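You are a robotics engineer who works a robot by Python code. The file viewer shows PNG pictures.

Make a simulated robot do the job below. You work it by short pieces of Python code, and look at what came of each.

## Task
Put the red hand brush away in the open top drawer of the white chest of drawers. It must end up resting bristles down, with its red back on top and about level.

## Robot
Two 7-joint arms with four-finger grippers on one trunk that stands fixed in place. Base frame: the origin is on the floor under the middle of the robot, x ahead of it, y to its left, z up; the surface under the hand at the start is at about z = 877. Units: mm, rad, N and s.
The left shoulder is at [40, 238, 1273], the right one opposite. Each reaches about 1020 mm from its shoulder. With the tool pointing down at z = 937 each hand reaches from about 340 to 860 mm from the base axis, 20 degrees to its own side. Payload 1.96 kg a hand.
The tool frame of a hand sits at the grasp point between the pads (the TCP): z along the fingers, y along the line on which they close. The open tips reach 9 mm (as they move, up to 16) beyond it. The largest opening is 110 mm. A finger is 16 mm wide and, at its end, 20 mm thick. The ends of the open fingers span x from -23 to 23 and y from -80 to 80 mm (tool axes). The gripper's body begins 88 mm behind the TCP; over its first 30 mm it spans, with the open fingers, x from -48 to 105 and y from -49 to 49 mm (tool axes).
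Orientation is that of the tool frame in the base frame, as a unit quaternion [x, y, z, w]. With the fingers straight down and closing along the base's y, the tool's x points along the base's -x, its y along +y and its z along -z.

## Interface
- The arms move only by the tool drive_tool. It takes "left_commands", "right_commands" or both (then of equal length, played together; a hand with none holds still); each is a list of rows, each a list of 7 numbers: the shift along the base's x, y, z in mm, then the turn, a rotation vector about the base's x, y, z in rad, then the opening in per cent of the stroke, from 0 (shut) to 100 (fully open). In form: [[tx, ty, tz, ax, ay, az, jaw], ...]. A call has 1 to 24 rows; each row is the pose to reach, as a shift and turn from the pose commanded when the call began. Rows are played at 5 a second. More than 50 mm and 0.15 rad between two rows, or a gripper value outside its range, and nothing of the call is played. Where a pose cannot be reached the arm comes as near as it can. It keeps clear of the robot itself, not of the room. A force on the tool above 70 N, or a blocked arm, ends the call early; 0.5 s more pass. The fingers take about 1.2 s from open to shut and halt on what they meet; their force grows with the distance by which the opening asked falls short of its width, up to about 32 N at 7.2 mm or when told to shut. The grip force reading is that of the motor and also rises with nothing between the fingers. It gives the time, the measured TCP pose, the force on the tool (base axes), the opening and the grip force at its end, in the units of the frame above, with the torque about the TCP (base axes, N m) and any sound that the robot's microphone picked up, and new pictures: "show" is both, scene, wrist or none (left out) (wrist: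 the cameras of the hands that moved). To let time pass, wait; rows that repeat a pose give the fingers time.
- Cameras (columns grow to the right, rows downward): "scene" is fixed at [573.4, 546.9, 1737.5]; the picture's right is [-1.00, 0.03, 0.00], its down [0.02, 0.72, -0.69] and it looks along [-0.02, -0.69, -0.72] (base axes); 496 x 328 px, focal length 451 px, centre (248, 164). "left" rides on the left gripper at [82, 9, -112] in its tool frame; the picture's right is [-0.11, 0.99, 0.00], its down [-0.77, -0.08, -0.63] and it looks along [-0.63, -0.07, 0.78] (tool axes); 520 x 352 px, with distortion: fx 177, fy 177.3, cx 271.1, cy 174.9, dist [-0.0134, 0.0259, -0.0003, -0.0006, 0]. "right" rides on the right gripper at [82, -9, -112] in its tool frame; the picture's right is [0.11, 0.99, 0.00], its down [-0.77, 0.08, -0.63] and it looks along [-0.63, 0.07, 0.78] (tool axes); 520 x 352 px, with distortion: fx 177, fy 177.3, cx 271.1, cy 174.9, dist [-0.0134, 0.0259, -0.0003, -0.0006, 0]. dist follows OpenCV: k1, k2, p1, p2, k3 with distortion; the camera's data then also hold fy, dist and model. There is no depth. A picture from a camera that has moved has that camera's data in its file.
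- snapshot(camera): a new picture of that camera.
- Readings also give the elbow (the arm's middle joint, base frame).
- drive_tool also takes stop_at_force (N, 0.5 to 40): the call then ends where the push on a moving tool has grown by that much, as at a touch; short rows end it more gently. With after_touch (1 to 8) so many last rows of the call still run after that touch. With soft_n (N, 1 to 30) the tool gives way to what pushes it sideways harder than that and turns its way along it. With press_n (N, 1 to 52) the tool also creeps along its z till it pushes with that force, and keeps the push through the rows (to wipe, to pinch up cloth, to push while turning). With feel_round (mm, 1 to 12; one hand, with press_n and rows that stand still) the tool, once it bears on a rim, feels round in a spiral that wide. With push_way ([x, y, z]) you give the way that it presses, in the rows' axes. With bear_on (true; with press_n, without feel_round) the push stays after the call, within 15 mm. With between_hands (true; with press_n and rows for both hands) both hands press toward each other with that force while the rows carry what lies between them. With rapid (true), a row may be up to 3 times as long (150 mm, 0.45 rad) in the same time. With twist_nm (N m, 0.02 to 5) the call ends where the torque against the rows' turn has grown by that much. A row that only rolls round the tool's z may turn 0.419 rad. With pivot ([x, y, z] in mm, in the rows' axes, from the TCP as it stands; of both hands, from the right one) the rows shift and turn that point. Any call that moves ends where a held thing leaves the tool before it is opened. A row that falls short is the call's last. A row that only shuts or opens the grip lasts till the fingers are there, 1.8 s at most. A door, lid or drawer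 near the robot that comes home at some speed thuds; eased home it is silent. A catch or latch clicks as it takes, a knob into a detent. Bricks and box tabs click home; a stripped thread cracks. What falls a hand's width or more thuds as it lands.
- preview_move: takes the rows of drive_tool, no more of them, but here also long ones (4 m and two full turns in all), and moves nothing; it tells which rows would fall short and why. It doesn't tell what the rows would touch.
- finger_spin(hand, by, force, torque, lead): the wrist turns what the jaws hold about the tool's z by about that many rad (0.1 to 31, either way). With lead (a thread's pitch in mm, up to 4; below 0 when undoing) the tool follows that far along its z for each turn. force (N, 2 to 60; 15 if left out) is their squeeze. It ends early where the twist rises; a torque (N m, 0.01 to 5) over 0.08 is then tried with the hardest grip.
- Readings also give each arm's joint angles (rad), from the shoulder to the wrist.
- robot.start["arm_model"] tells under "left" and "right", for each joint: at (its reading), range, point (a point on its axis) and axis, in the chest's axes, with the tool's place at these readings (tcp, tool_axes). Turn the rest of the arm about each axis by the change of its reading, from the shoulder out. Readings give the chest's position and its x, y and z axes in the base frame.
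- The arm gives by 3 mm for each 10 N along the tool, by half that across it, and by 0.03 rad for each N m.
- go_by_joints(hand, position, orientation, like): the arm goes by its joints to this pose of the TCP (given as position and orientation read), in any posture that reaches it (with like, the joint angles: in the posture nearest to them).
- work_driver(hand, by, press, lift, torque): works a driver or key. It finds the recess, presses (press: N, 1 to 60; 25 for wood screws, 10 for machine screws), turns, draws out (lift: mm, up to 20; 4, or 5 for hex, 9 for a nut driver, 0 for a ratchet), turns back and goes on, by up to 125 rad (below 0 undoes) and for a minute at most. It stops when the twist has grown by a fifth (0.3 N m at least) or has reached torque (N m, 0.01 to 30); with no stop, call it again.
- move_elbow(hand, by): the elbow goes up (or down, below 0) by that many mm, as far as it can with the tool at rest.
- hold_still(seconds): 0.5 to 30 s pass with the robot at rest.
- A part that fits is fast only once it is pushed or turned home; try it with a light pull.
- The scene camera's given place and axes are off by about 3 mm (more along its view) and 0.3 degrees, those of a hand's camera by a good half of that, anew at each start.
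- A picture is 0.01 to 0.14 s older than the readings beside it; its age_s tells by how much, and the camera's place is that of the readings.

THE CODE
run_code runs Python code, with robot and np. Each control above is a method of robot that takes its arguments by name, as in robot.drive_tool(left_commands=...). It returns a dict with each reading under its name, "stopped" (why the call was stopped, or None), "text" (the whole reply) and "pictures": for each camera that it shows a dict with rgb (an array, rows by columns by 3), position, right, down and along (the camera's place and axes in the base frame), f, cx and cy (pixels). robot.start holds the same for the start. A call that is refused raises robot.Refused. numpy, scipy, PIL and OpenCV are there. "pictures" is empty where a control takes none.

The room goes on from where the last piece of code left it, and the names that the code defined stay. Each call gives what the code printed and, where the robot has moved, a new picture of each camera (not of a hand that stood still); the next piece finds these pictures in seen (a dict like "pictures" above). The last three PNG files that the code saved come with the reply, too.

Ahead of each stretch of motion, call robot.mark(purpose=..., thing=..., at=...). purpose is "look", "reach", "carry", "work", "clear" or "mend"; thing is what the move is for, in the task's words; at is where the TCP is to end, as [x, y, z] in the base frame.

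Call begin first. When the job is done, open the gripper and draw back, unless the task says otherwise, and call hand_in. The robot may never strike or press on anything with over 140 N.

Request:
begin()

```text
The code runs in /workdir/runs/start0.
clock: 0.0
left_position: [331.1, 154.8, 1320.4]
left_orientation: [0.001, 1.0, 0.0, -0.001]
left_force: [0.2, -0.3, -1.3]
left_ft_torque: [-0.02, -0.03, -0.02]
left_width: 110.0
left_grasp_force: 0.0
left_joint angles: [1.878, 0.588, -0.995, 2.246, -1.857, 2.515, -2.265]
left_elbow: [402.6, 459.8, 1407.2]
right_position: [338.4, -138.7, 1334.8]
right_orientation: [0.0, 1.0, 0.0, 0.0]
right_force: [-0.1, -0.1, 0.5]
right_ft_torque: [0.0, 0.02, 0.04]
right_width: 110.1
right_grasp_force: 0.1
right_joint angles: [2.035, 0.604, -1.18, 2.192, -1.702, 2.307, -2.225]
right_elbow: [376.3, -464.9, 1456.0]
chest position: [0.6, -0.9, 1272.5]
chest axes: [[1.0, 0.0, 0.0], [0.0, 1.0, 0.0], [0.0, 0.0, 1.0]]
at 0 s; pictures: scene, right, left
```

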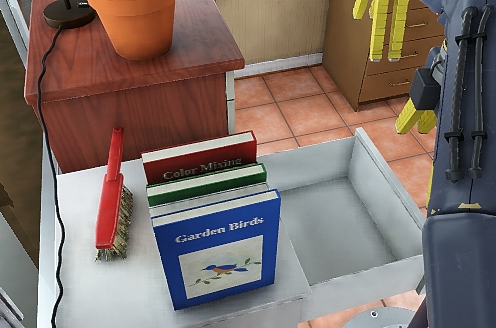

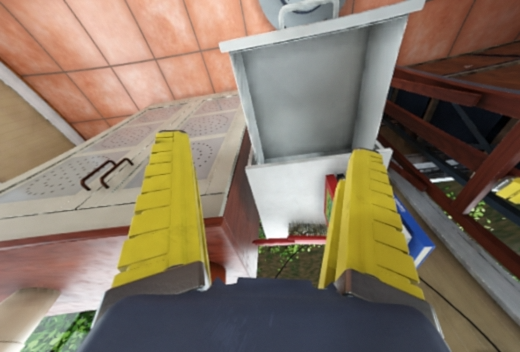

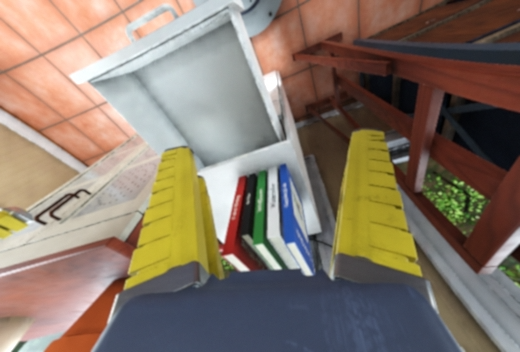

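```python
from PIL import Image
import cv2
print(robot.start.keys())
for k,p in robot.start['pictures'].items():
    print(k,{a:b for a,b in p.items() if a!='rgb'})
    im=Image.fromarray(p['rgb']); im.resize((im.width*3,im.height*3),Image.LANCZOS).save(k+'_big.png')
print(robot.start['arm_model'])
```

```text
dict_keys(['stopped', 'text', 'clock', 'left_position', 'left_orientation', 'left_force', 'left_ft_torque', 'left_width', 'left_grasp_force', 'left_joint angles', 'left_elbow', 'right_position', 'right_orientation', 'right_force', 'right_ft_torque', 'right_width', 'right_grasp_force', 'right_joint angles', 'right_elbow', 'chest position', 'chest axes', 'pictures', 'arm_model'])
scene {'position': array([ 573.4,  546.9, 1737.5]), 'right': array([-0.9995,  0.032 ,  0.    ]), 'down': array([ 0.0231,  0.7235, -0.6899]), 'along': array([-0.022 , -0.6896, -0.7239]), 'f': 450.6, 'cx': 248.0, 'cy': 164.0, 'age_s': 0.023}
right {'position': array([ 255.9, -148.2, 1448.9]), 'right': array([-0.1062,  0.9943,  0.002 ]), 'down': array([0.7722, 0.0813, 0.6302]), 'along': array([ 0.6265,  0.0685, -0.7765]), 'f': 177.0, 'cx': 271.1, 'cy': 174.9, 'fy': 177.3, 'dist': array([-0.0134,  0.0259, -0.0003, -0.0006,  0.    ]), 'model': 'radial', 'age_s': 0.048}
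left {'position': array([ 249.2,  164.2, 1433.2]), 'right': array([ 0.1068,  0.9943, -0.0014]), 'down': array([ 0.7733, -0.0821,  0.6287]), 'along': array([ 0.6251, -0.0682, -0.7775]), 'f': 177.0, 'cx': 271.1, 'cy': 174.9, 'fy': 177.3, 'dist': array([-0.0134,  0.0259, -0.0003, -0.0006,  0.    ]), 'model': 'radial', 'age_s': 0.039}
{'left': {'at': [1.87797, 0.58887, -0.99501, 2.24572, -1.85668, 2.51554, -2.26561], 'range': [[-1.15192, 2.96706], [-0.40143, 2.56563], [-2.56563, 2.56563], [0.03491, 2.51327], [-2.86234, 2.86234], [-2.86234, 2.86234], [-3.00197, 3.00197]], 'point': [[40.0, 161.1, 0.0], [40.0, 238.3, 0.0], [145.2, 312.0, 33.4], [400.0, 461.0, 133.1], [395.8, 362.9, 192.6], [331.1, 154.7, 276.2], [331.0, 154.7, 221.2]], 'axis': [[0.0, -1.0, 0.0], [-0.3024, 0.0, 0.9532], [-0.7927, -0.5554, -0.2514], [0.5418, -0.4527, -0.7081], [0.2771, 0.8916, -0.358], [0.6655, 0.5547, 0.4995], [0.0007, 0.0005, 1.0]], 'slides': [False, False, False, False, False, False, False], 'tcp': [330.9, 154.6, 48.3], 'tool_axes': [[-1.0, -0.0001, 0.0007], [-0.0001, 1.0, -0.0005], [-0.0007, -0.0005, -1.0]]}, 'right': {'at': [2.03436, 0.60371, -1.18072, 2.19144, -1.70205, 2.3075, -2.2246], 'range': [[-1.15192, 2.96706], [-0.40143, 2.56563], [-2.56563, 2.56563], [0.03491, 2.51327], [-2.86234, 2.86234], [-2.86234, 2.86234], [-3.00197, 3.00197]], 'point': [[40.0, -161.1, 0.0], [40.0, -238.3, 0.0], [137.8, -313.7, 48.9], [375.8, -464.3, 181.9], [381.1, -360.6, 230.8], [338.0, -138.8, 290.0], [338.0, -138.8, 235.0]], 'axis': [[0.0, -1.0, 0.0], [0.4471, 0.0, -0.8945], [0.7364, -0.5677, 0.3681], [-0.6066, -0.3131, 0.7307], [-0.1846, 0.9495, 0.2536], [-0.6874, 0.5267, -0.5001], [-0.0001, 0.0001, -1.0]], 'slides': [False, False, False, False, False, False, False], 'tcp': [337.9, -138.8, 62.1], 'tool_axes':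 [[-1.0, 0.0001, 0.0001], [0.0001, 1.0, 0.0001], [-0.0001, 0.0001, -1.0]]}}
at 0 s; pictures: scene_big.png, right_big.png, left_big.png
```

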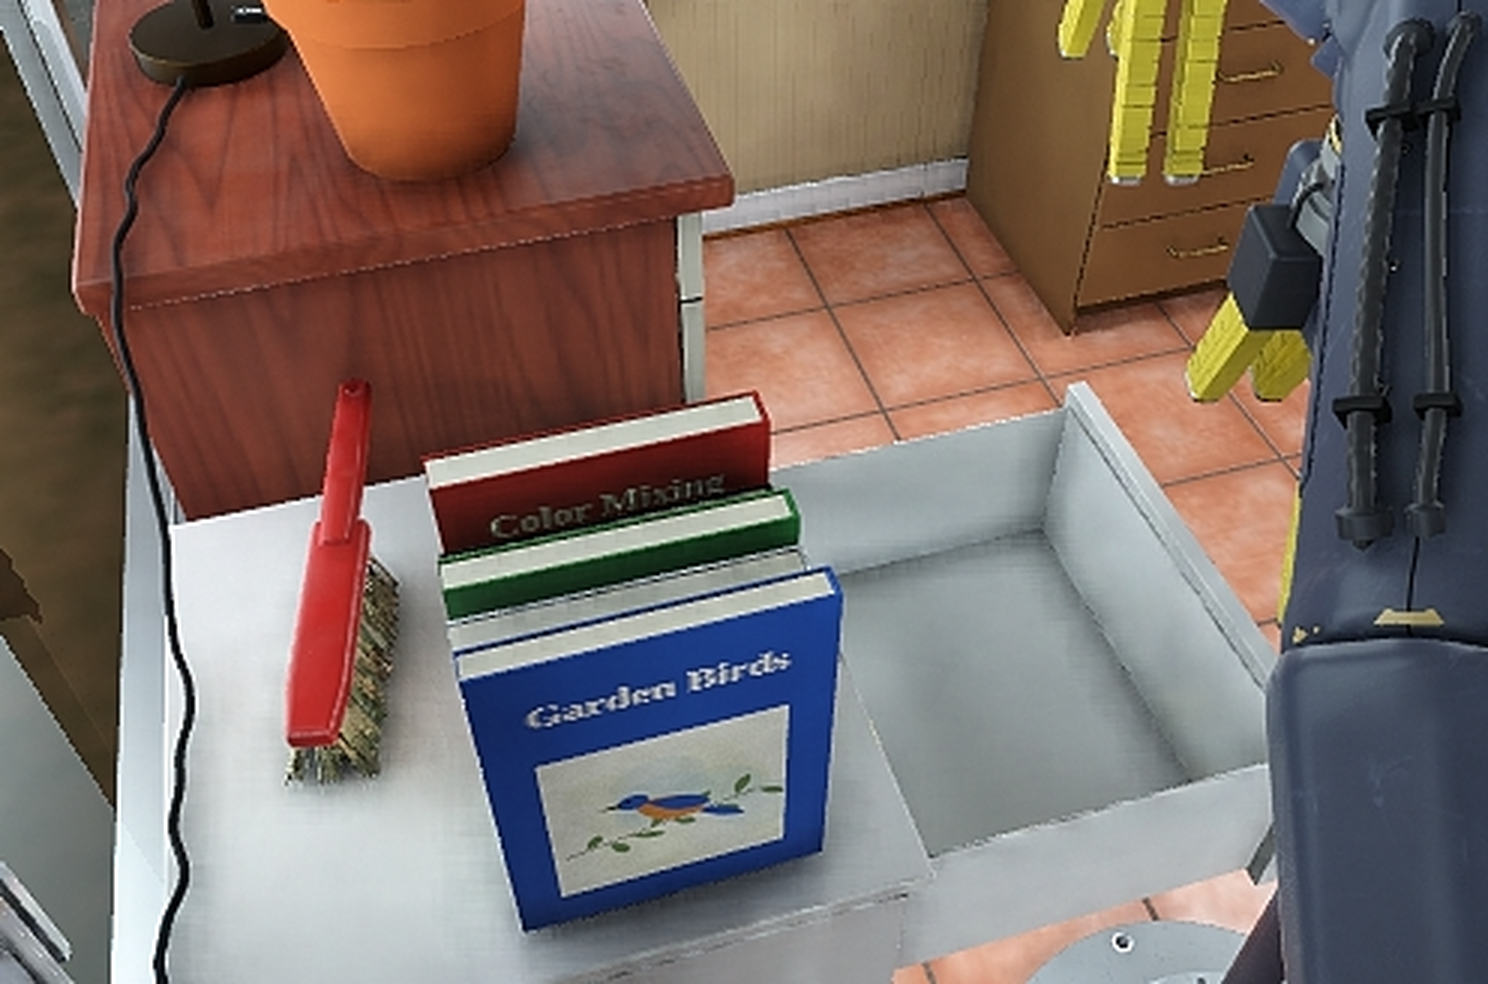

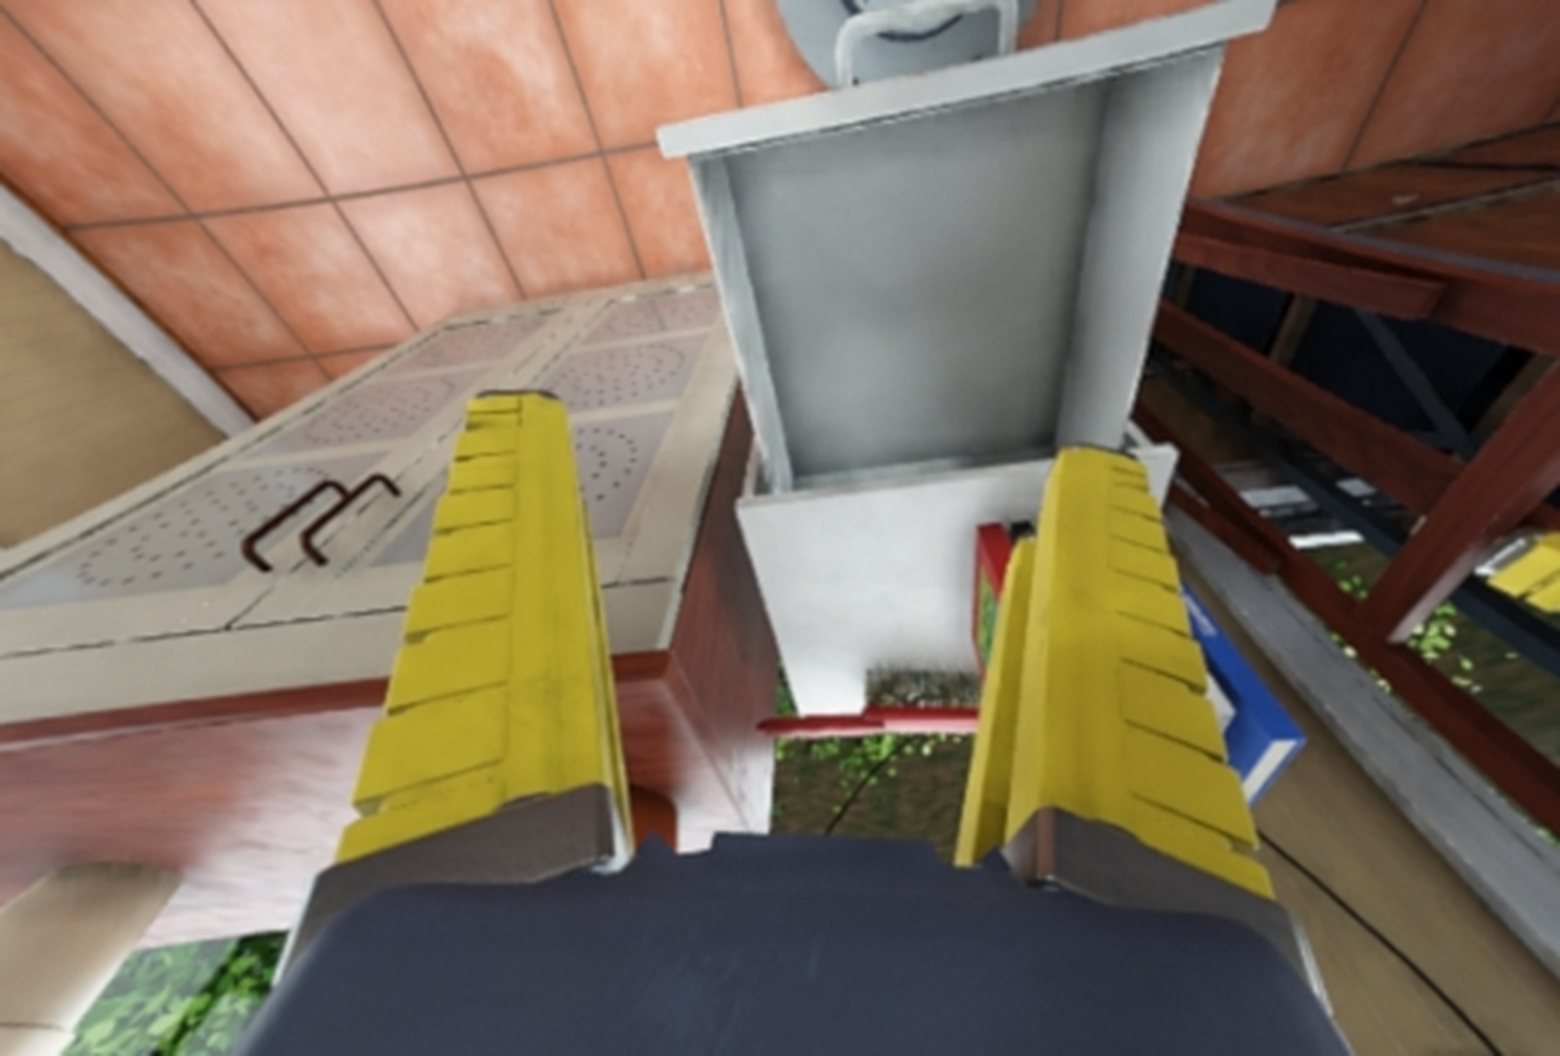

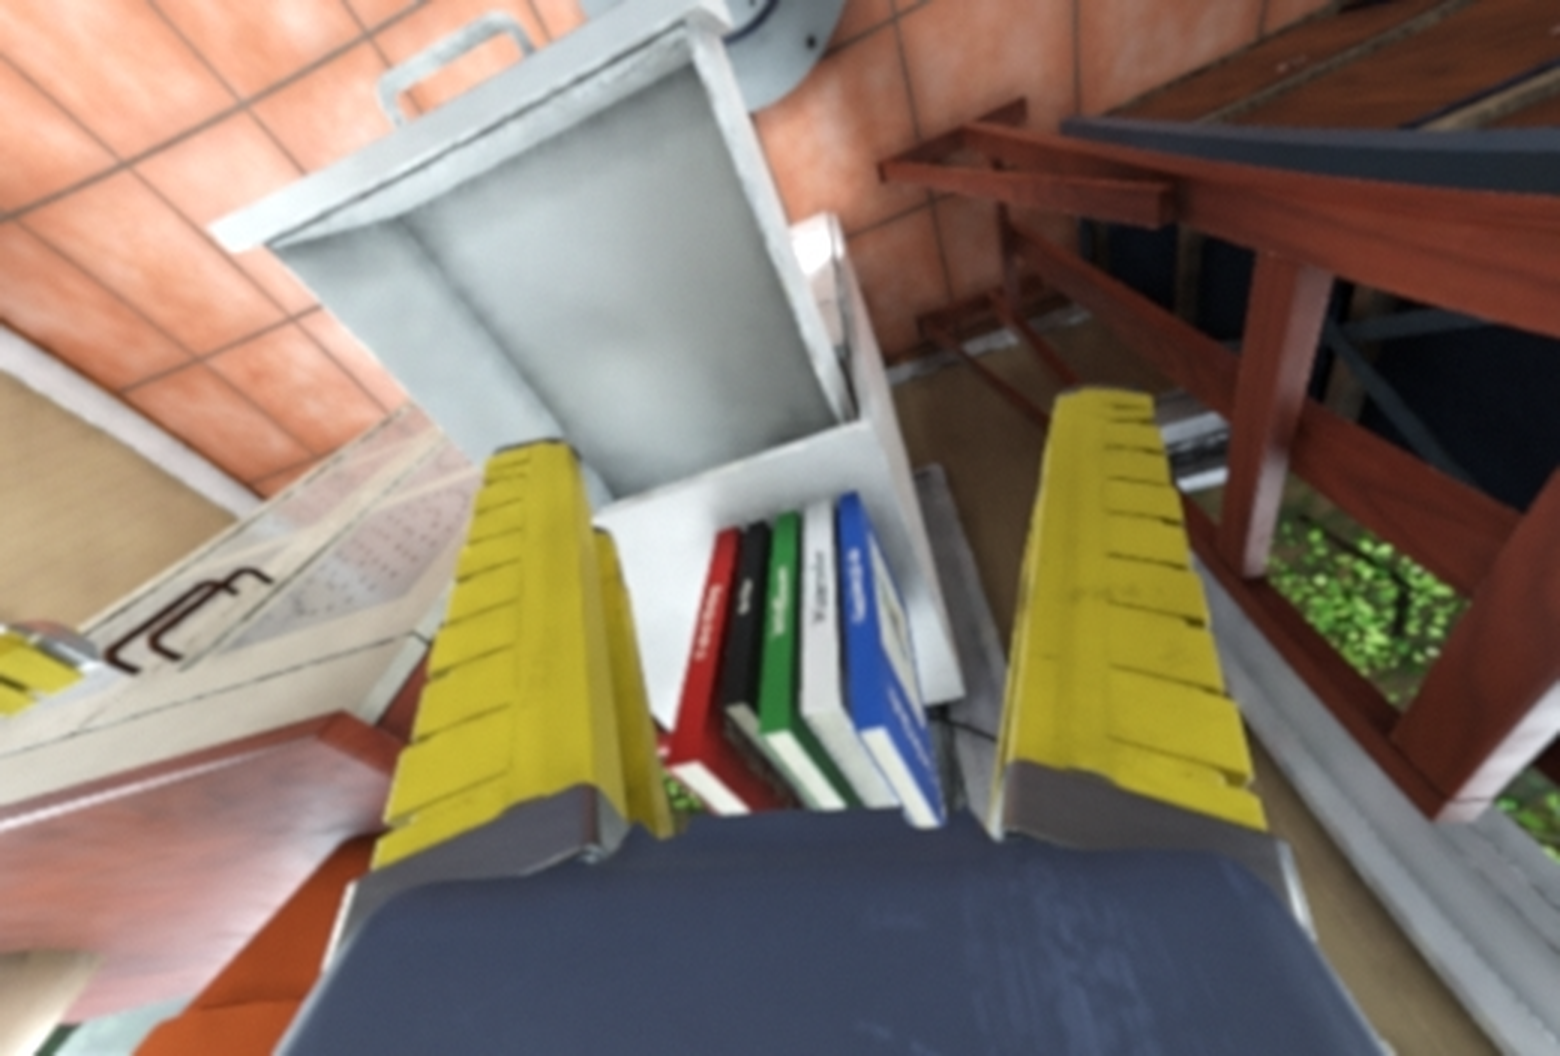

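```python
from scipy.spatial.transform import Rotation as R
np.set_printoptions(precision=1,suppress=True)
def ray(p,u,v):
    f=p['f'];fy=p.get('fy',f)
    if 'dist' in p:
        K=np.array([[f,0,p['cx']],[0,fy,p['cy']],[0,0,1.]])
        x,y=cv2.undistortPointsIter(np.array([[[u,v]]],float),K,np.array(p['dist'],float),None,None,(3,100,1e-9))[0,0]
    else:
        x=(u-p['cx'])/f;y=(v-p['cy'])/fy
    d=np.array(p['right'])*x+np.array(p['down'])*y+np.array(p['along'])
    return np.array(p['position'],float),d/np.linalg.norm(d)
def atz(p,u,v,z):
    o,d=ray(p,u,v);return o+d*(z-o[2])/d[2]
def tri(*rs):
    A=np.zeros((3,3));b=np.zeros(3)
    for o,d in rs:
        M=np.eye(3)-np.outer(d,d);A+=M;b+=M@o
    X=np.linalg.solve(A,b)
    return X,[round(float(np.linalg.norm(np.cross(X-o,d))),1) for o,d in rs]
def proj(p,X):
    X=np.atleast_2d(X)-np.array(p['position'])
    c=np.stack([X@p['right'],X@p['down'],X@p['along']],1)
    K=np.array([[p['f'],0,p['cx']],[0,p.get('fy',p['f']),p['cy']],[0,0,1.]])
    return cv2.projectPoints(c,np.zeros(3),np.zeros(3),K,np.array(p.get('dist',np.zeros(5)),float))[0][:,0]
P0=robot.start['pictures'];S=P0['scene'];Rr=P0['right'];L=P0['left']
def b(p,u,v,s=3): return ray(p,(u+.5)/s-.5,(v+.5)/s-.5)
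print('front right corner top',tri(b(S,1069,386),b(Rr,667,156),b(L,232,251)))
print('front right corner top outer',tri(b(S,1084,382),b(Rr,658,130),b(L,210,228)))
print('drawer floor front right',tri(b(S,1045,530),b(L,402,218)))
print('chest front left top',tri(b(S,934,876),b(Rr,1176,448),b(L,868,422)))
print('chest front right top',tri(b(Rr,739,508),b(L,594,517)))
print('handle tip',tri(b(S,355,382),b(Rr,757,725)))
print('blue top front left',tri(b(S,840,594),b(Rr,1305,738),b(L,886,724)))
print('red top front right',tri(b(S,757,393),b(L,668,764)))
print('cabinet corner',tri(b(S,733,180),b(Rr,668,675),b(L,340,712)))
print('drawer front left in',tri(b(Rr,1226,42),b(L,715,25)))
def crop(p,x0,y0,x1,y1,s,name):
    im=Image.fromarray(p['rgb']).crop((x0,y0,x1,y1));im.resize((im.width*s,im.height*s),Image.BICUBIC).save(name)
crop(S,70,115,160,275,8,'a.png')
crop(Rr,235,195,345,265,10,'b.png')
```

```text
front right corner top (array([ 295.7, -238.3, 1027.8]), [2.1, 2.0, 0.0])
front right corner top outer (array([ 282.8, -243.2, 1026.3]), [2.0, 2.3, 0.9])
drawer floor front right (array([ 296.8, -208.4,  892.2]), [0.9, 0.9])
chest front left top (array([ 456.9,  186.9, 1050.7]), [1.2, 2.0, 2.6])
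chest front right top (array([ 696.9, -202.4,  845.9]), [19.4, 19.4])
handle tip (array([ 817.6, -153.2, 1121.7]), [0.2, 0.2])
blue top front left (array([ 519.9,  173.7, 1279. ]), [0.9, 3.0, 3.7])
red top front right (array([ 550.9,   41.4, 1276.6]), [2.3, 2.3])
cabinet corner (array([ 557.9, -211.9, 1231.5]), [5.7, 8.1, 12.5])
drawer front left in (array([210.7, 107.5, 992.8]), [1.3, 1.3])
at 0 s; pictures: a.png, b.png
```

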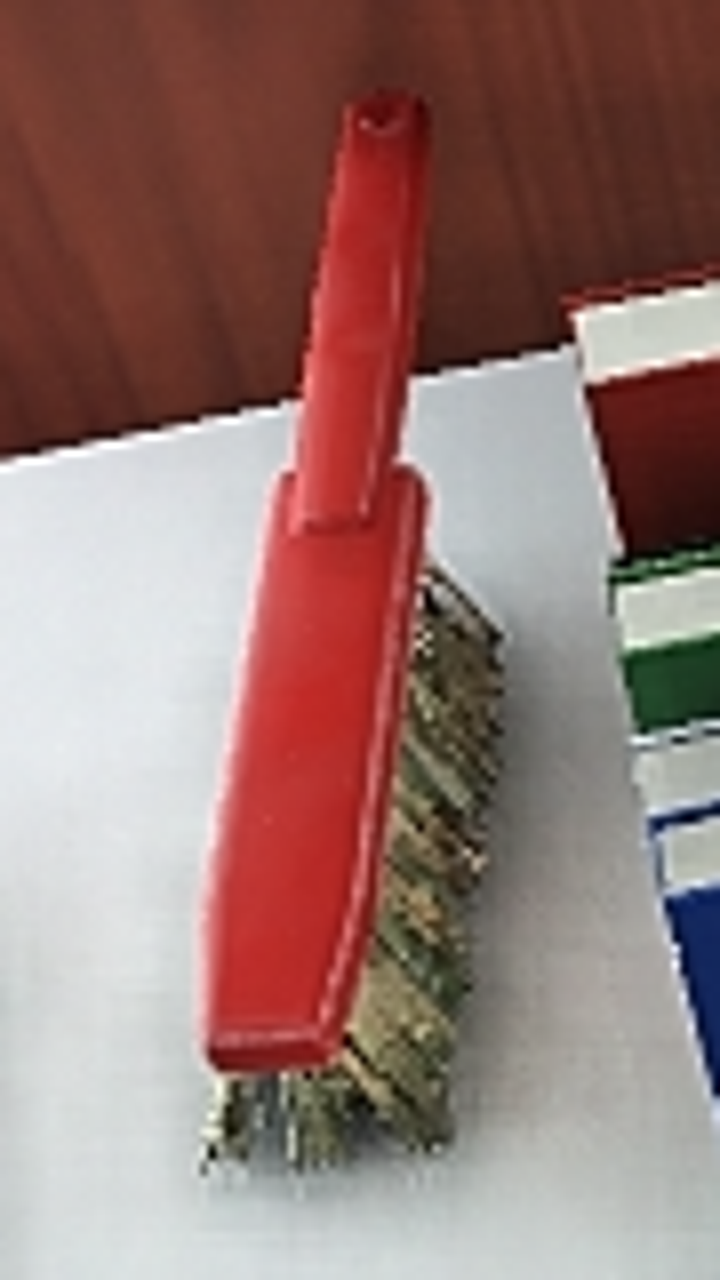

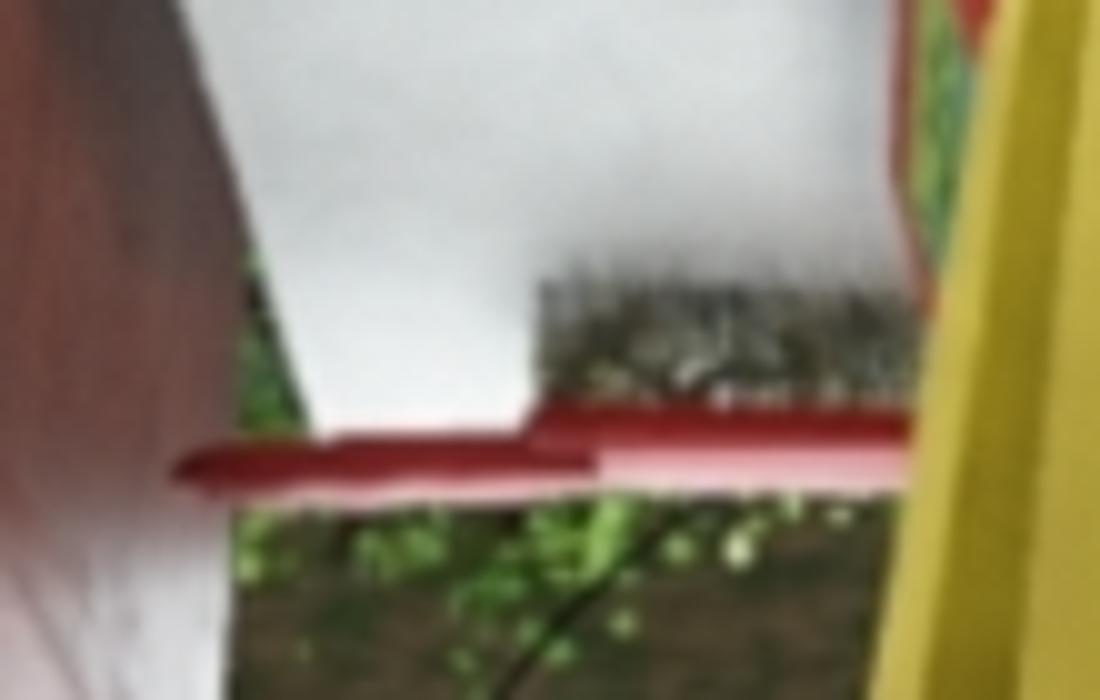

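```python
def bz(p,u,v,z,s=3): return atz(p,(u+.5)/s-.5,(v+.5)/s-.5,z)
def ca(u,v): return (70+(u+.5)/8-.5,115+(v+.5)/8-.5)
def cb(u,v): return (235+(u+.5)/10-.5,195+(v+.5)/10-.5)
print('handle step',tri(ray(S,*ca(372,520)),ray(Rr,*cb(598,468))))
print('head corner',tri(ray(S,*ca(425,475)),ray(Rr,*cb(530,435))))
print('bristle corner',tri(ray(S,*ca(505,635)),ray(Rr,*cb(540,285))))
print('tip',tri(ray(S,*ca(388,95)),ray(Rr,*cb(172,472))))
for z in (1110,1120):
  print(z)
  for n,(u,v) in dict(tip=(386,95),hl=(312,340),hr=(412,350),h0l=(298,525),h0r=(372,525),bl=(280,475),br=(420,470),ml=(215,850),mr=(375,870),el=(208,1035),er=(328,1030)).items():
    print(n,atz(S,*ca(u,v),z))
for n,(u,v) in dict(a=(205,1170),b=(450,1148),c=(505,635)).items(): print('bris',n,atz(S,*ca(u,v),1050))
print('chest top')
for p,u,v in [(S,934,876),(S,172,526),(S,420,477),(S,845,655),(Rr,739,508),(Rr,1176,448),(Rr,800,712),(L,594,517),(L,868,422),(L,964,697)]: print(bz(p,u,v,1050))
print('books')
for p,u,v in [(S,425,458),(S,757,393),(S,840,594),(S,460,680)]: print(bz(p,u,v,1278))
for p,u,v in [(S,525,932),(S,822,851),(Rr,978,525),(L,722,531),(L,855,492)]: print(bz(p,u,v,1050))
print('cab')
for p,u,v in [(S,733,180),(S,76,288),(Rr,668,675),(Rr,770,835),(L,340,712)]: print(bz(p,u,v,1231))
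print('drawer rim')
for z in (1000,1015):
  for p,u,v in [(S,1062,408),(S,775,465),(S,1265,765),(S,935,860),(Rr,692,160),(Rr,1222,48),(Rr,775,490),(Rr,1125,445),(L,268,245),(L,690,30),(L,840,420)]: print(z,bz(p,u,v,z))
print('floor')
for p,u,v in [(S,1045,530),(S,842,572),(S,1192,778),(Rr,728,160),(Rr,1110,85),(Rr,1058,445),(Rr,795,478),(L,402,218),(L,690,65),(L,615,495)]: print(bz(p,u,v,880))
```

```text
handle step (array([ 797.8,   -8.9, 1123.1]), [1.8, 1.8])
head corner (array([ 791.9,  -32. , 1114.5]), [3.1, 3.1])
bristle corner (array([ 781.9,  -26.4, 1061.2]), [2.3, 2.3])
tip (array([ 817.4, -153.7, 1123. ]), [0.5, 0.5])
1110
tip [ 822.8 -168.  1110. ]
hl [ 825.8  -78.3 1110. ]
hr [ 800.9  -74.1 1110. ]
h0l [ 818.1  -17.7 1110. ]
h0r [ 800.9  -17.1 1110. ]
bl [ 825.3  -33.7 1110. ]
br [ 792.6  -34.2 1110. ]
ml [ 818.8   75.5 1110. ]
mr [ 783.6   81.9 1110. ]
el [ 810.8  122.7 1110. ]
er [ 786.4  122.3 1110. ]
1120
tip [ 818.8 -156.6 1120. ]
hl [ 821.8  -68.3 1120. ]
hr [ 797.3  -64.2 1120. ]
h0l [ 814.2   -8.7 1120. ]
h0r [ 797.3   -8.2 1120. ]
bl [ 821.3  -24.4 1120. ]
br [ 789.1  -25.  1120. ]
ml [ 814.9   83.  1120. ]
mr [ 780.2   89.3 1120. ]
el [ 807.1  129.5 1120. ]
er [ 783.   129.1 1120. ]
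bris a [ 827.2  117.3 1050. ]
bris b [ 774.5  113.4 1050. ]
bris c [ 783.6  -33.4 1050. ]
chest top
[ 457.3  187.9 1050. ]
[ 946.7  -89.3 1050. ]
[ 782.8 -131.1 1050. ]
[ 494.   35. 1050.]
[ 563.9 -185.8 1050. ]
[ 458.9  189.9 1050. ]
[ 902.4  -97.7 1050. ]
[ 525.8  -69.3 1050. ]
[ 455.7  184.8 1050. ]
[ 852.3  288.4 1050. ]
books
[ 712.7   81.  1278. ]
[ 551.2   39.6 1278. ]
[ 519.8  171.6 1278. ]
[ 681.   212.5 1278. ]
[ 680.9  213.4 1050. ]
[ 518.2  170.6 1050. ]
[ 560.3   44.6 1050. ]
[ 554.5   44.  1050. ]
[ 523.1  170.4 1050. ]
cab
[ 556.8 -222.9 1231. ]
[ 957.1 -119.8 1231. ]
[ 572.9 -214.6 1231. ]
[ 833.4 -130.7 1231. ]
[ 538.8 -189.3 1231. ]
drawer rim
1000 [ 294.  -241.6 1000. ]
1000 [ 527.  -184.6 1000. ]
1000 [ 229.9   92.4 1000. ]
1000 [ 447.   151.4 1000. ]
1000 [ 300.6 -228.3 1000. ]
1000 [ 212.6  102.8 1000. ]
1000 [ 575.2 -154.  1000. ]
1000 [ 486.2  181.3 1000. ]
1000 [ 296.8 -238.6 1000. ]
1000 [ 213.1   93.2 1000. ]
1000 [ 477.9  162.4 1000. ]
1015 [ 299.7 -225.6 1015. ]
1015 [ 527.9 -169.8 1015. ]
1015 [ 236.9  101.6 1015. ]
1015 [ 449.5  159.4 1015. ]
1015 [ 299.1 -225.6 1015. ]
1015 [ 214.1   94.4 1015. ]
1015 [ 564.5 -153.8 1015. ]
1015 [ 478.5  170.3 1015. ]
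1015 [ 295.1 -224.7 1015. ]
1015 [ 214.4   95.7 1015. ]
1015 [ 470.   162.5 1015. ]
floor
[ 292.7 -218.1  880. ]
[ 469.8 -176.9  880. ]
[230.5  27.6 880. ]
[ 309.1 -218.1  880. ]
[227.5  94.1 880. ]
[556.4 187.1 880. ]
[ 639.1 -131.1  880. ]
[ 298.2 -217.8  880. ]
[221.9  68.4 880. ]
[ 616.8 -133.   880. ]
at 0 s; pictures: none, as the robot has not moved
```

```python
AM=robot.start['arm_model']['right']; CH=np.array(robot.start['chest position'])
def fk(q,AM=AM):
    pts=[np.array(p,float) for p in AM['point']]+[np.array(AM['tcp'],float)]
    ax=[np.array(a,float)/np.linalg.norm(a) for a in AM['axis']]
    T=np.array(AM['tool_axes'],float).T
    for i in range(7):
        r=R.from_rotvec(ax[i]*(q[i]-AM['at'][i])).as_matrix()
        for j in range(i+1,8): pts[j]=pts[i]+r@(pts[j]-pts[i])
        for j in range(i+1,7): ax[j]=r@ax[j]
        T=r@T
    return np.array(pts)+CH,T
for j4 in (0.035,0.1,0.2,0.3,0.4,0.5,0.6,0.8,2.3,2.4,2.513):
    q=list(AM['at']);q[3]=j4;p,T=fk(q);print(j4,round(np.linalg.norm(p[5]-p[1]),1))
def toolR(az,th,ph):
    # az: azimuth of handle->head; th: lean of the hand toward the handle; ph: lean about brush axis (hand toward robot)
    a=np.radians(az);d=np.array([np.cos(a),np.sin(a),0]);z=np.array([0,0,-1.]);y=np.cross(z,d)
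    M=np.stack([d,y,z],1)
    return R.from_rotvec(-d*np.radians(ph))*R.from_rotvec(y*np.radians(th))*R.from_matrix(M)
np.set_printoptions(precision=2,suppress=True)
print(toolR(94.6,15,4).as_matrix())
p0=np.array(robot.start['right_position']);R0=R.from_quat(robot.start['right_orientation'])
for th,ph in [(15,0),(15,4),(10,6)]:
    Rg=toolR(94.6,th,ph);g=np.array([803,5,1108.]);pre=g-Rg.as_matrix()[:,2]*90
    rv=(Rg*R0.inv()).as_rotvec()
    r=robot.preview_move(right_commands=[list(pre-p0)+list(rv)+[65],list(g-p0)+list(rv)+[65]])
    print(th,ph,np.linalg.norm(g-Rg.as_matrix()[:,2]*228-fk(AM['at'])[0][1]),r['text'])
print('pot',bz(S,432,180,1231),bz(S,515,135,1231),bz(S,345,150,1231))
```

```text
0.035 787.0
0.1 788.3
0.2 788.7
0.3 787.2
0.4 783.7
0.5 778.3
0.6 771.0
0.8 750.7
2.3 392.1
2.4 358.6
2.513 320.1
[[-0.1   0.99  0.05]
 [ 0.96  0.08  0.26]
 [ 0.26  0.07 -0.96]]
15 0 791.1787891185529 right hand would fall short: row 1, 2 (row 1: the arm is stretched; short by 12.0 mm and 0.035 rad; another posture of the arm reaches the last pose)
15 4 776.0085596055345 every row is in reach
10 6 771.647215751677 every row is in reach
pot [ 756.62 -229.27 1231.  ] [ 706.24 -282.91 1231.  ] [ 820.62 -267.64 1231.  ]
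at 0 s; pictures: scene
```

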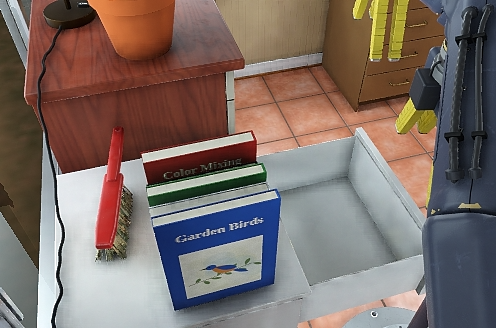

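```python
from scipy.spatial.transform import Slerp
cmd={'p':p0.copy(),'R':R0}
def rows_of(poses):
    return [[float(x) for x in list(p-cmd['p'])+list((r*cmd['R'].inv()).as_rotvec())+[j]] for p,r,j in poses]
def steps(poses):
    ps=[cmd['p']]+[p for p,_,_ in poses];rs=[cmd['R']]+[r for _,r,_ in poses]
    return max(np.linalg.norm(a-b_) for a,b_ in zip(ps,ps[1:])),max((a*b_.inv()).magnitude() for a,b_ in zip(rs,rs[1:]))
def play(poses,**kw):
    r=robot.drive_tool(right_commands=rows_of(poses),**kw)
    if r['stopped'] is None: cmd['p']=poses[-1][0].copy();cmd['R']=poses[-1][1]
    else: cmd['p']=np.array(r['right_position']);cmd['R']=R.from_quat(r['right_orientation'])
    print(r['text']);return r
def ss(t): t=np.clip(t,0,1);return t*t*(3-2*t)
def line(p1,R1,j0,j1,n):
    sl=Slerp([0,1],R.concatenate([cmd['R'],R1]))
    return [(cmd['p']+(p1-cmd['p'])*ss(k/n),sl(float(ss(k/n))),j0+(j1-j0)*ss(k/n)) for k in range(1,n+1)]
Rg=toolR(94.6,12,5);g=np.array([803,5,1108.]);pre=g-Rg.as_matrix()[:,2]*85
poses=line(pre,Rg,100,70,18)
print(pre,steps(poses))
pv=robot.preview_move(right_commands=rows_of(poses));print(pv['text'])
if 'every row' in pv['text']:
    robot.mark(purpose='reach',thing='red hand brush',at=[float(x) for x in g])
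    r=play(poses)
```

```text
[ 797.19  -13.2  1190.83] (np.float64(41.243117923241186), 0.12409643020000537)
every row is in reach
clock: 4.1
left_position: [331.1, 154.5, 1320.4]
left_orientation: [0.001, 1.0, 0.0, -0.001]
left_force: [-0.6, -0.4, 0.3]
left_ft_torque: [0.02, -0.02, 0.02]
left_width: 110.0
left_grasp_force: 0.0
left_joint angles: [1.878, 0.588, -0.995, 2.246, -1.857, 2.515, -2.265]
left_elbow: [402.6, 459.8, 1407.2]
right_position: [796.0, -13.7, 1190.4]
right_orientation: [0.669, 0.735, 0.101, -0.047]
right_force: [0.5, -0.2, -0.5]
right_ft_torque: [0.05, 0.02, 0.01]
right_width: 78.3
right_grasp_force: 2.0
right_joint angles: [1.723, 0.005, -1.429, 0.543, -2.107, 1.96, -1.742]
right_elbow: [476.5, -209.6, 1347.0]
right joints allow a turn about the tool's z of: [4.887, -1.222]
the right forearm leant on something, up to 6 N
chest position: [0.6, -1.1, 1272.5]
chest axes: [[1.0, 0.0, 0.0], [0.0, 1.0, 0.0002], [0.0, -0.0002, 1.0]]
at 4 s; pictures: scene, right
```

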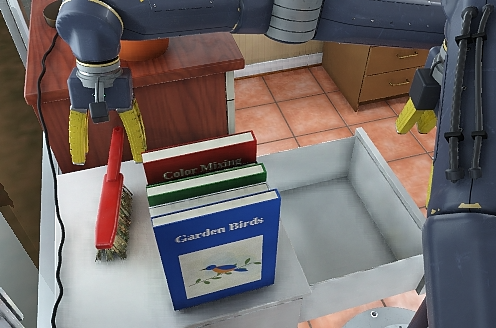

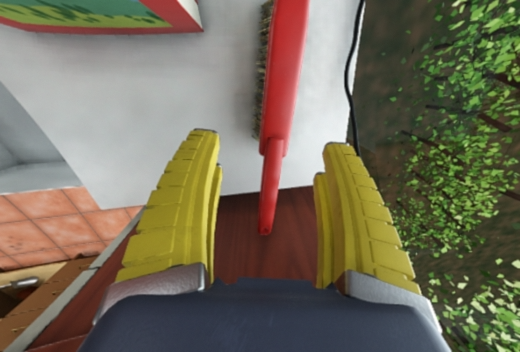

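```python
S1=seen['scene'];R1=seen['right']
a=Image.fromarray(S['rgb']).crop((0,0,330,130)).resize((1650,650),Image.BICUBIC)
c=Image.fromarray(S1['rgb']).crop((0,0,330,130)).resize((1650,650),Image.BICUBIC)
im=Image.new('RGB',(1650,1300));im.paste(a,(0,0));im.paste(c,(0,650));im.save('a.png')
Image.fromarray(R1['rgb']).resize((1560,1056),Image.BICUBIC).save('b.png')
L1=robot.snapshot(camera='left');print(L1['text']);L1=L1['pictures']['left']
Image.fromarray(L1['rgb']).resize((1560,1056),Image.BICUBIC).save('c.png')
print(fk(r['right_joint angles']))
```

```text
taken
(array([[  40.6 , -162.  , 1272.5 ],
       [  40.6 , -239.2 , 1272.5 ],
       [ 171.88, -239.86, 1292.65],
       [ 477.46, -208.63, 1344.2 ],
       [ 586.9 , -181.05, 1365.1 ],
       [ 782.56,  -62.56, 1412.33],
       [ 786.22,  -50.91, 1358.7 ],
       [ 797.67,  -14.21, 1190.13]]), array([[-0.1 ,  0.99,  0.07],
       [ 0.97,  0.08,  0.21],
       [ 0.2 ,  0.09, -0.98]]))
at 4 s; pictures: a.png, b.png, c.png
```

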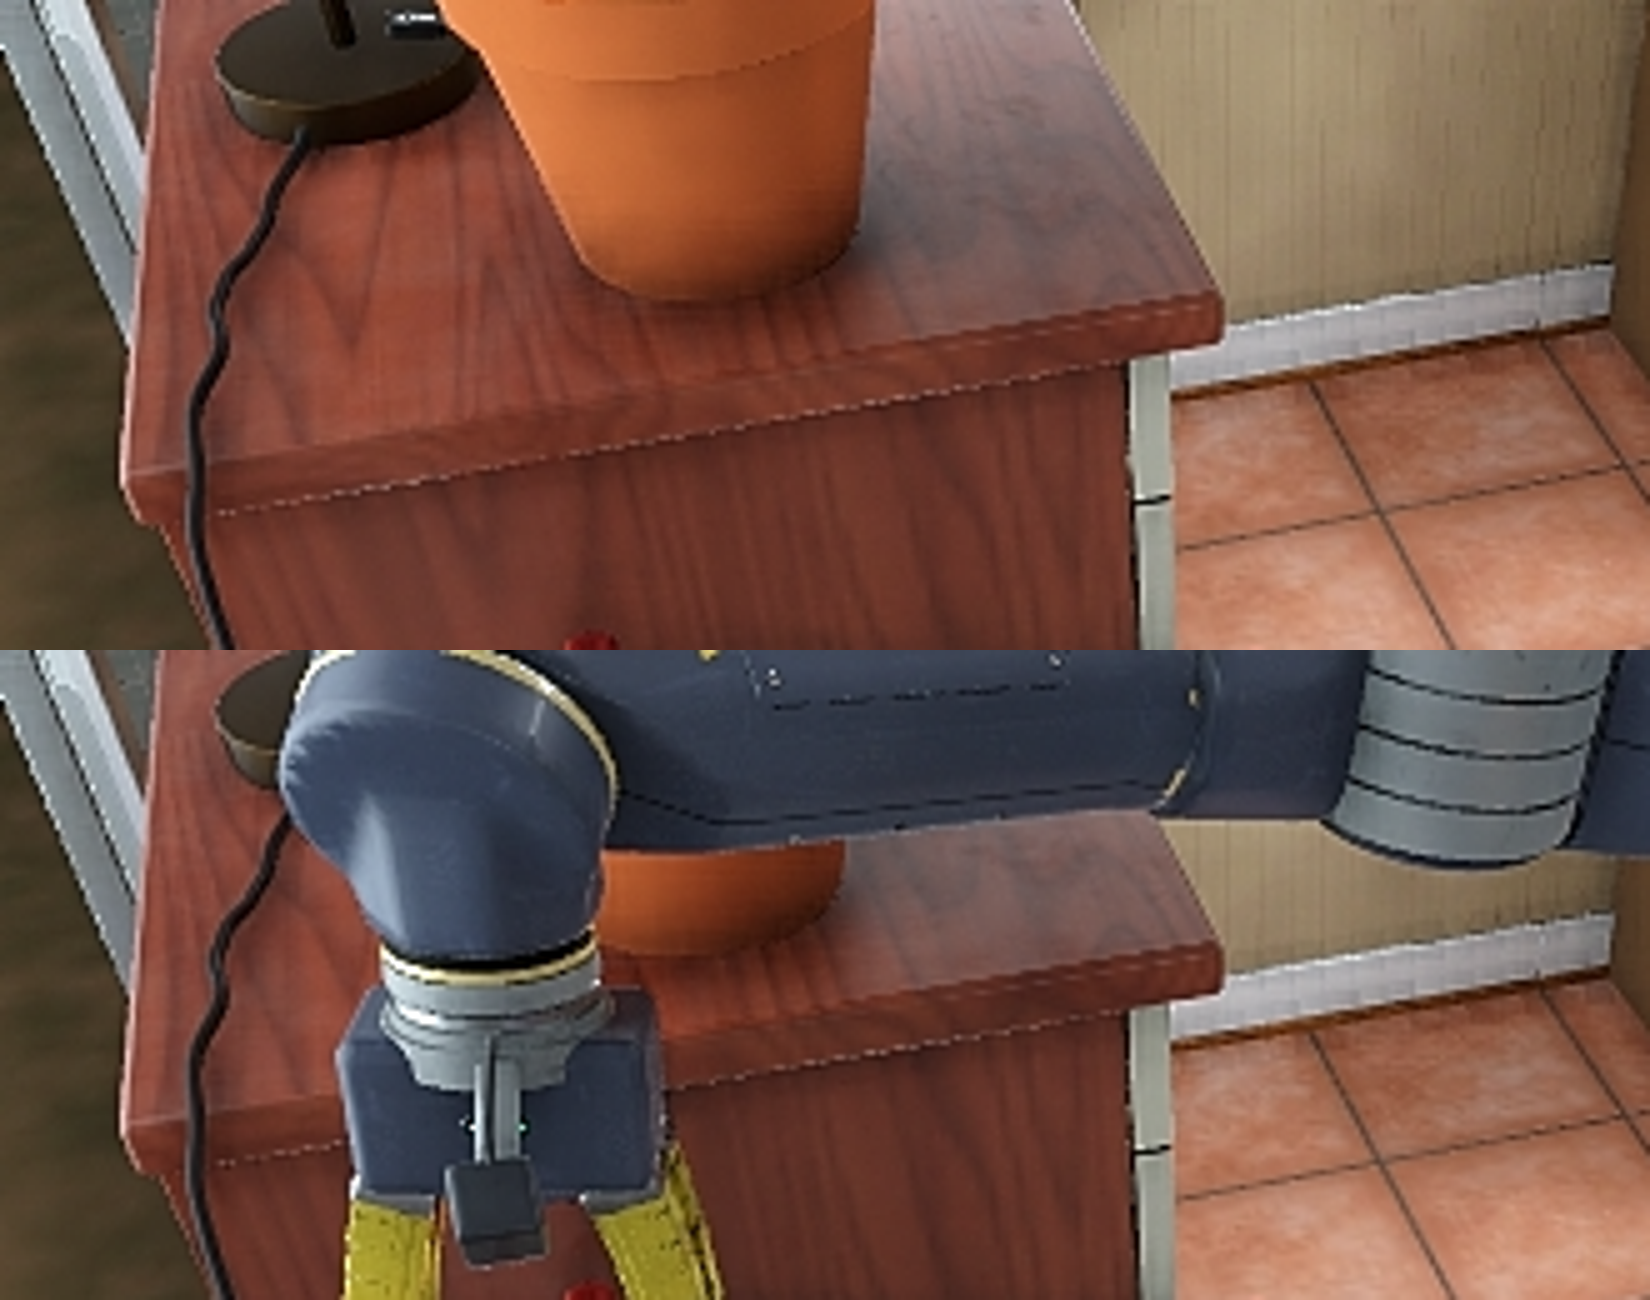

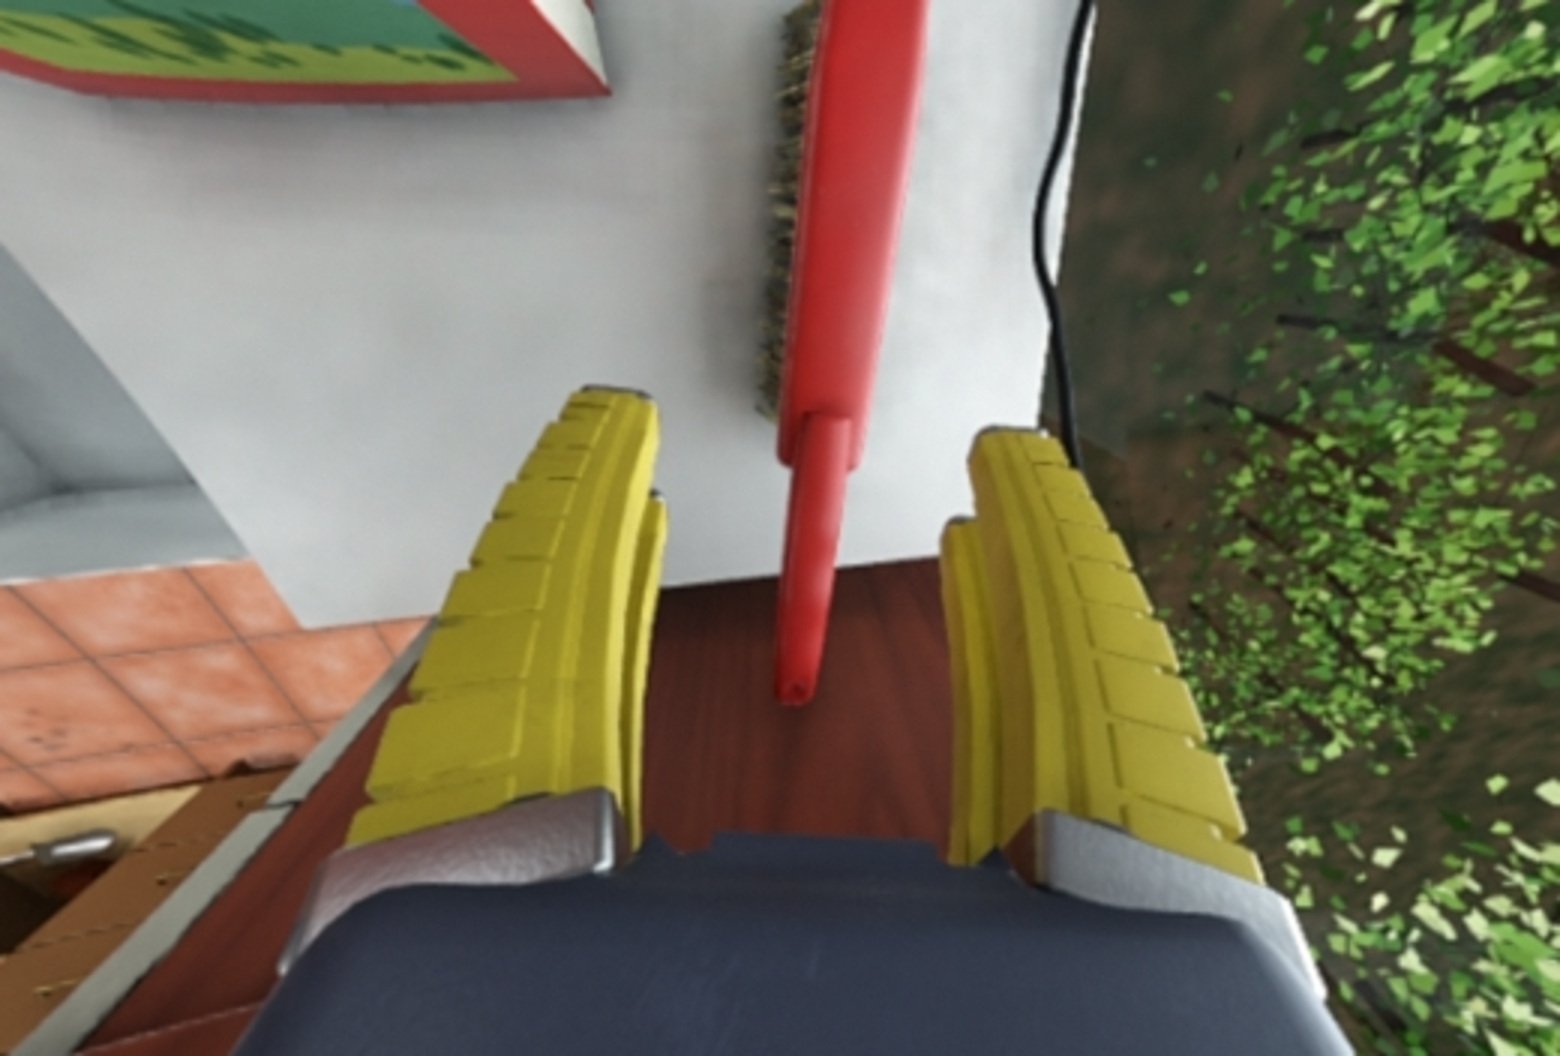

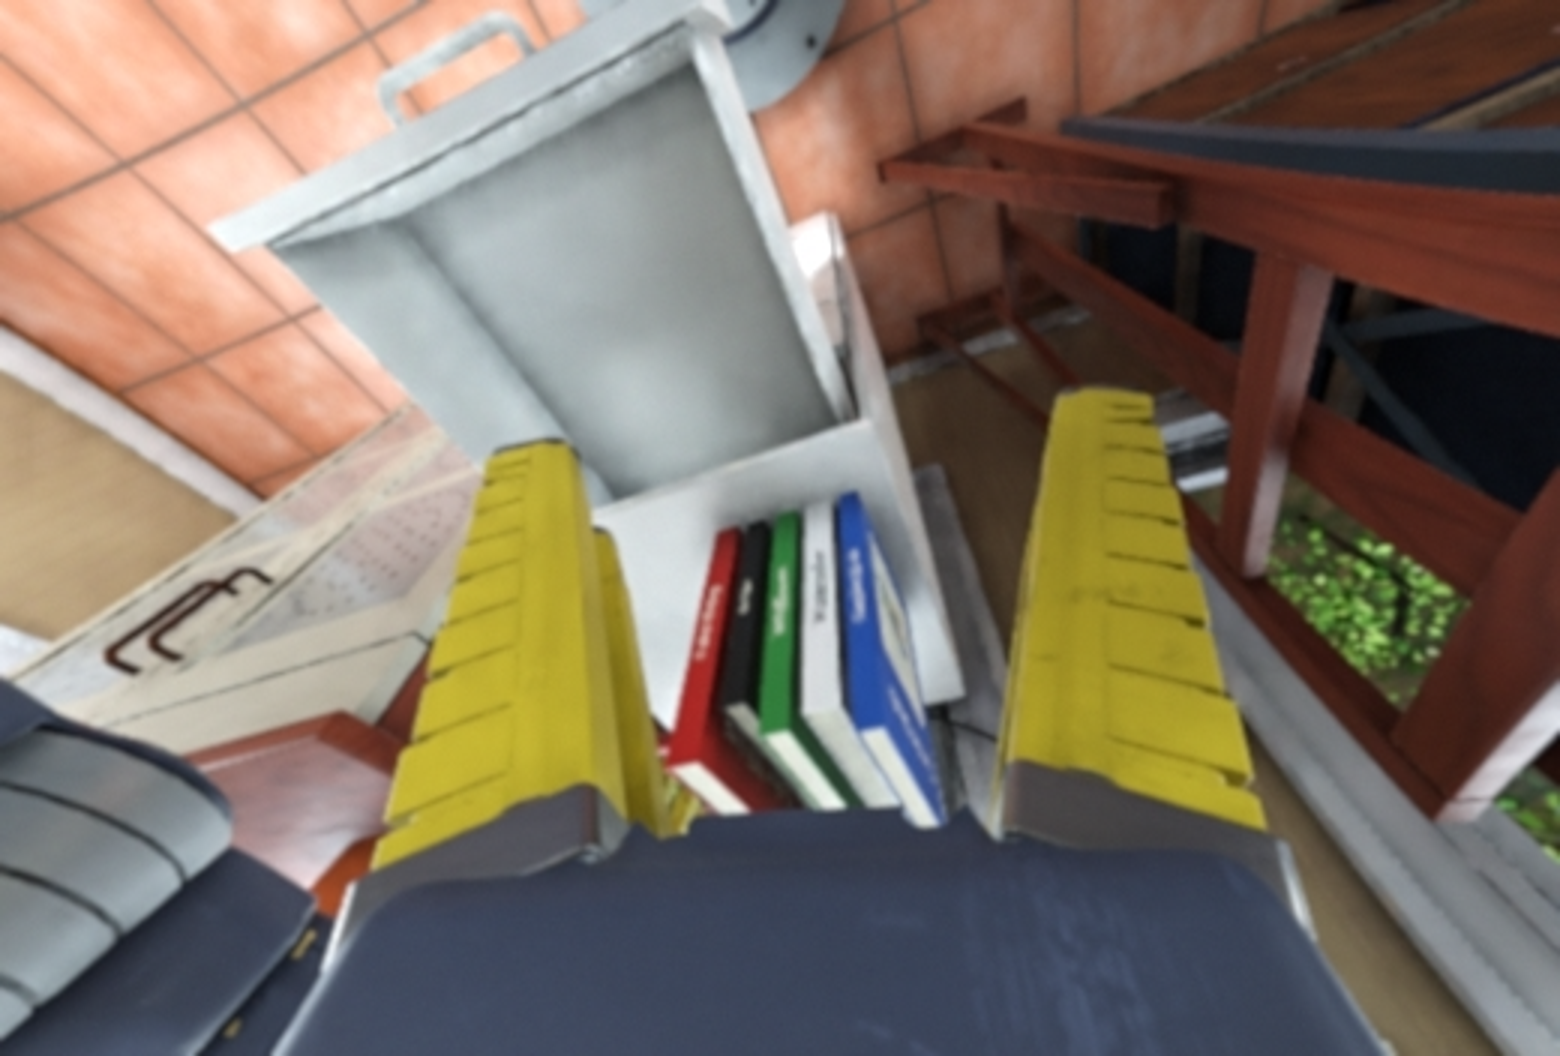

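```python
from PIL import ImageDraw
acc=[robot.snapshot(camera='scene')['pictures']['scene']['rgb'].astype(float) for _ in range(4)]
S1m=dict(S1);S1m['rgb']=np.mean(acc,0).astype(np.uint8)
box=(80,0,200,75);s=12
a=Image.fromarray(S['rgb']).crop(box).resize((120*s,75*s),Image.BICUBIC)
c=Image.fromarray(S1m['rgb']).crop(box).resize((120*s,75*s),Image.BICUBIC)
im=Image.new('RGB',(120*s,150*s));im.paste(a,(0,0));im.paste(c,(0,75*s));im.save('a.png')
q1=r['right_joint angles'];pts,T=fk(q1)
im=Image.fromarray(S1m['rgb']).resize((496*3,328*3),Image.BICUBIC);d=ImageDraw.Draw(im)
uv=(proj(S1,pts)+.5)*3
d.line([tuple(x) for x in uv],fill=(0,255,0),width=2)
for x in uv:d.ellipse([x[0]-4,x[1]-4,x[0]+4,x[1]+4],fill=(255,0,255))
fa=pts[5]-pts[4];fa/=np.linalg.norm(fa);a6=np.cross(fa,T[:,2]);a6/=np.linalg.norm(a6);print(a6)
d.line([tuple(x) for x in (proj(S1,np.array([pts[5]-a6*100,pts[5]+a6*50]))+.5)*3],fill=(255,255,0),width=2)
im.save('b.png')
crop(L,0,230,140,352,8,'c.png')
```

```text
[-0.54  0.83  0.14]
at 4 s; pictures: a.png, b.png, c.png
```

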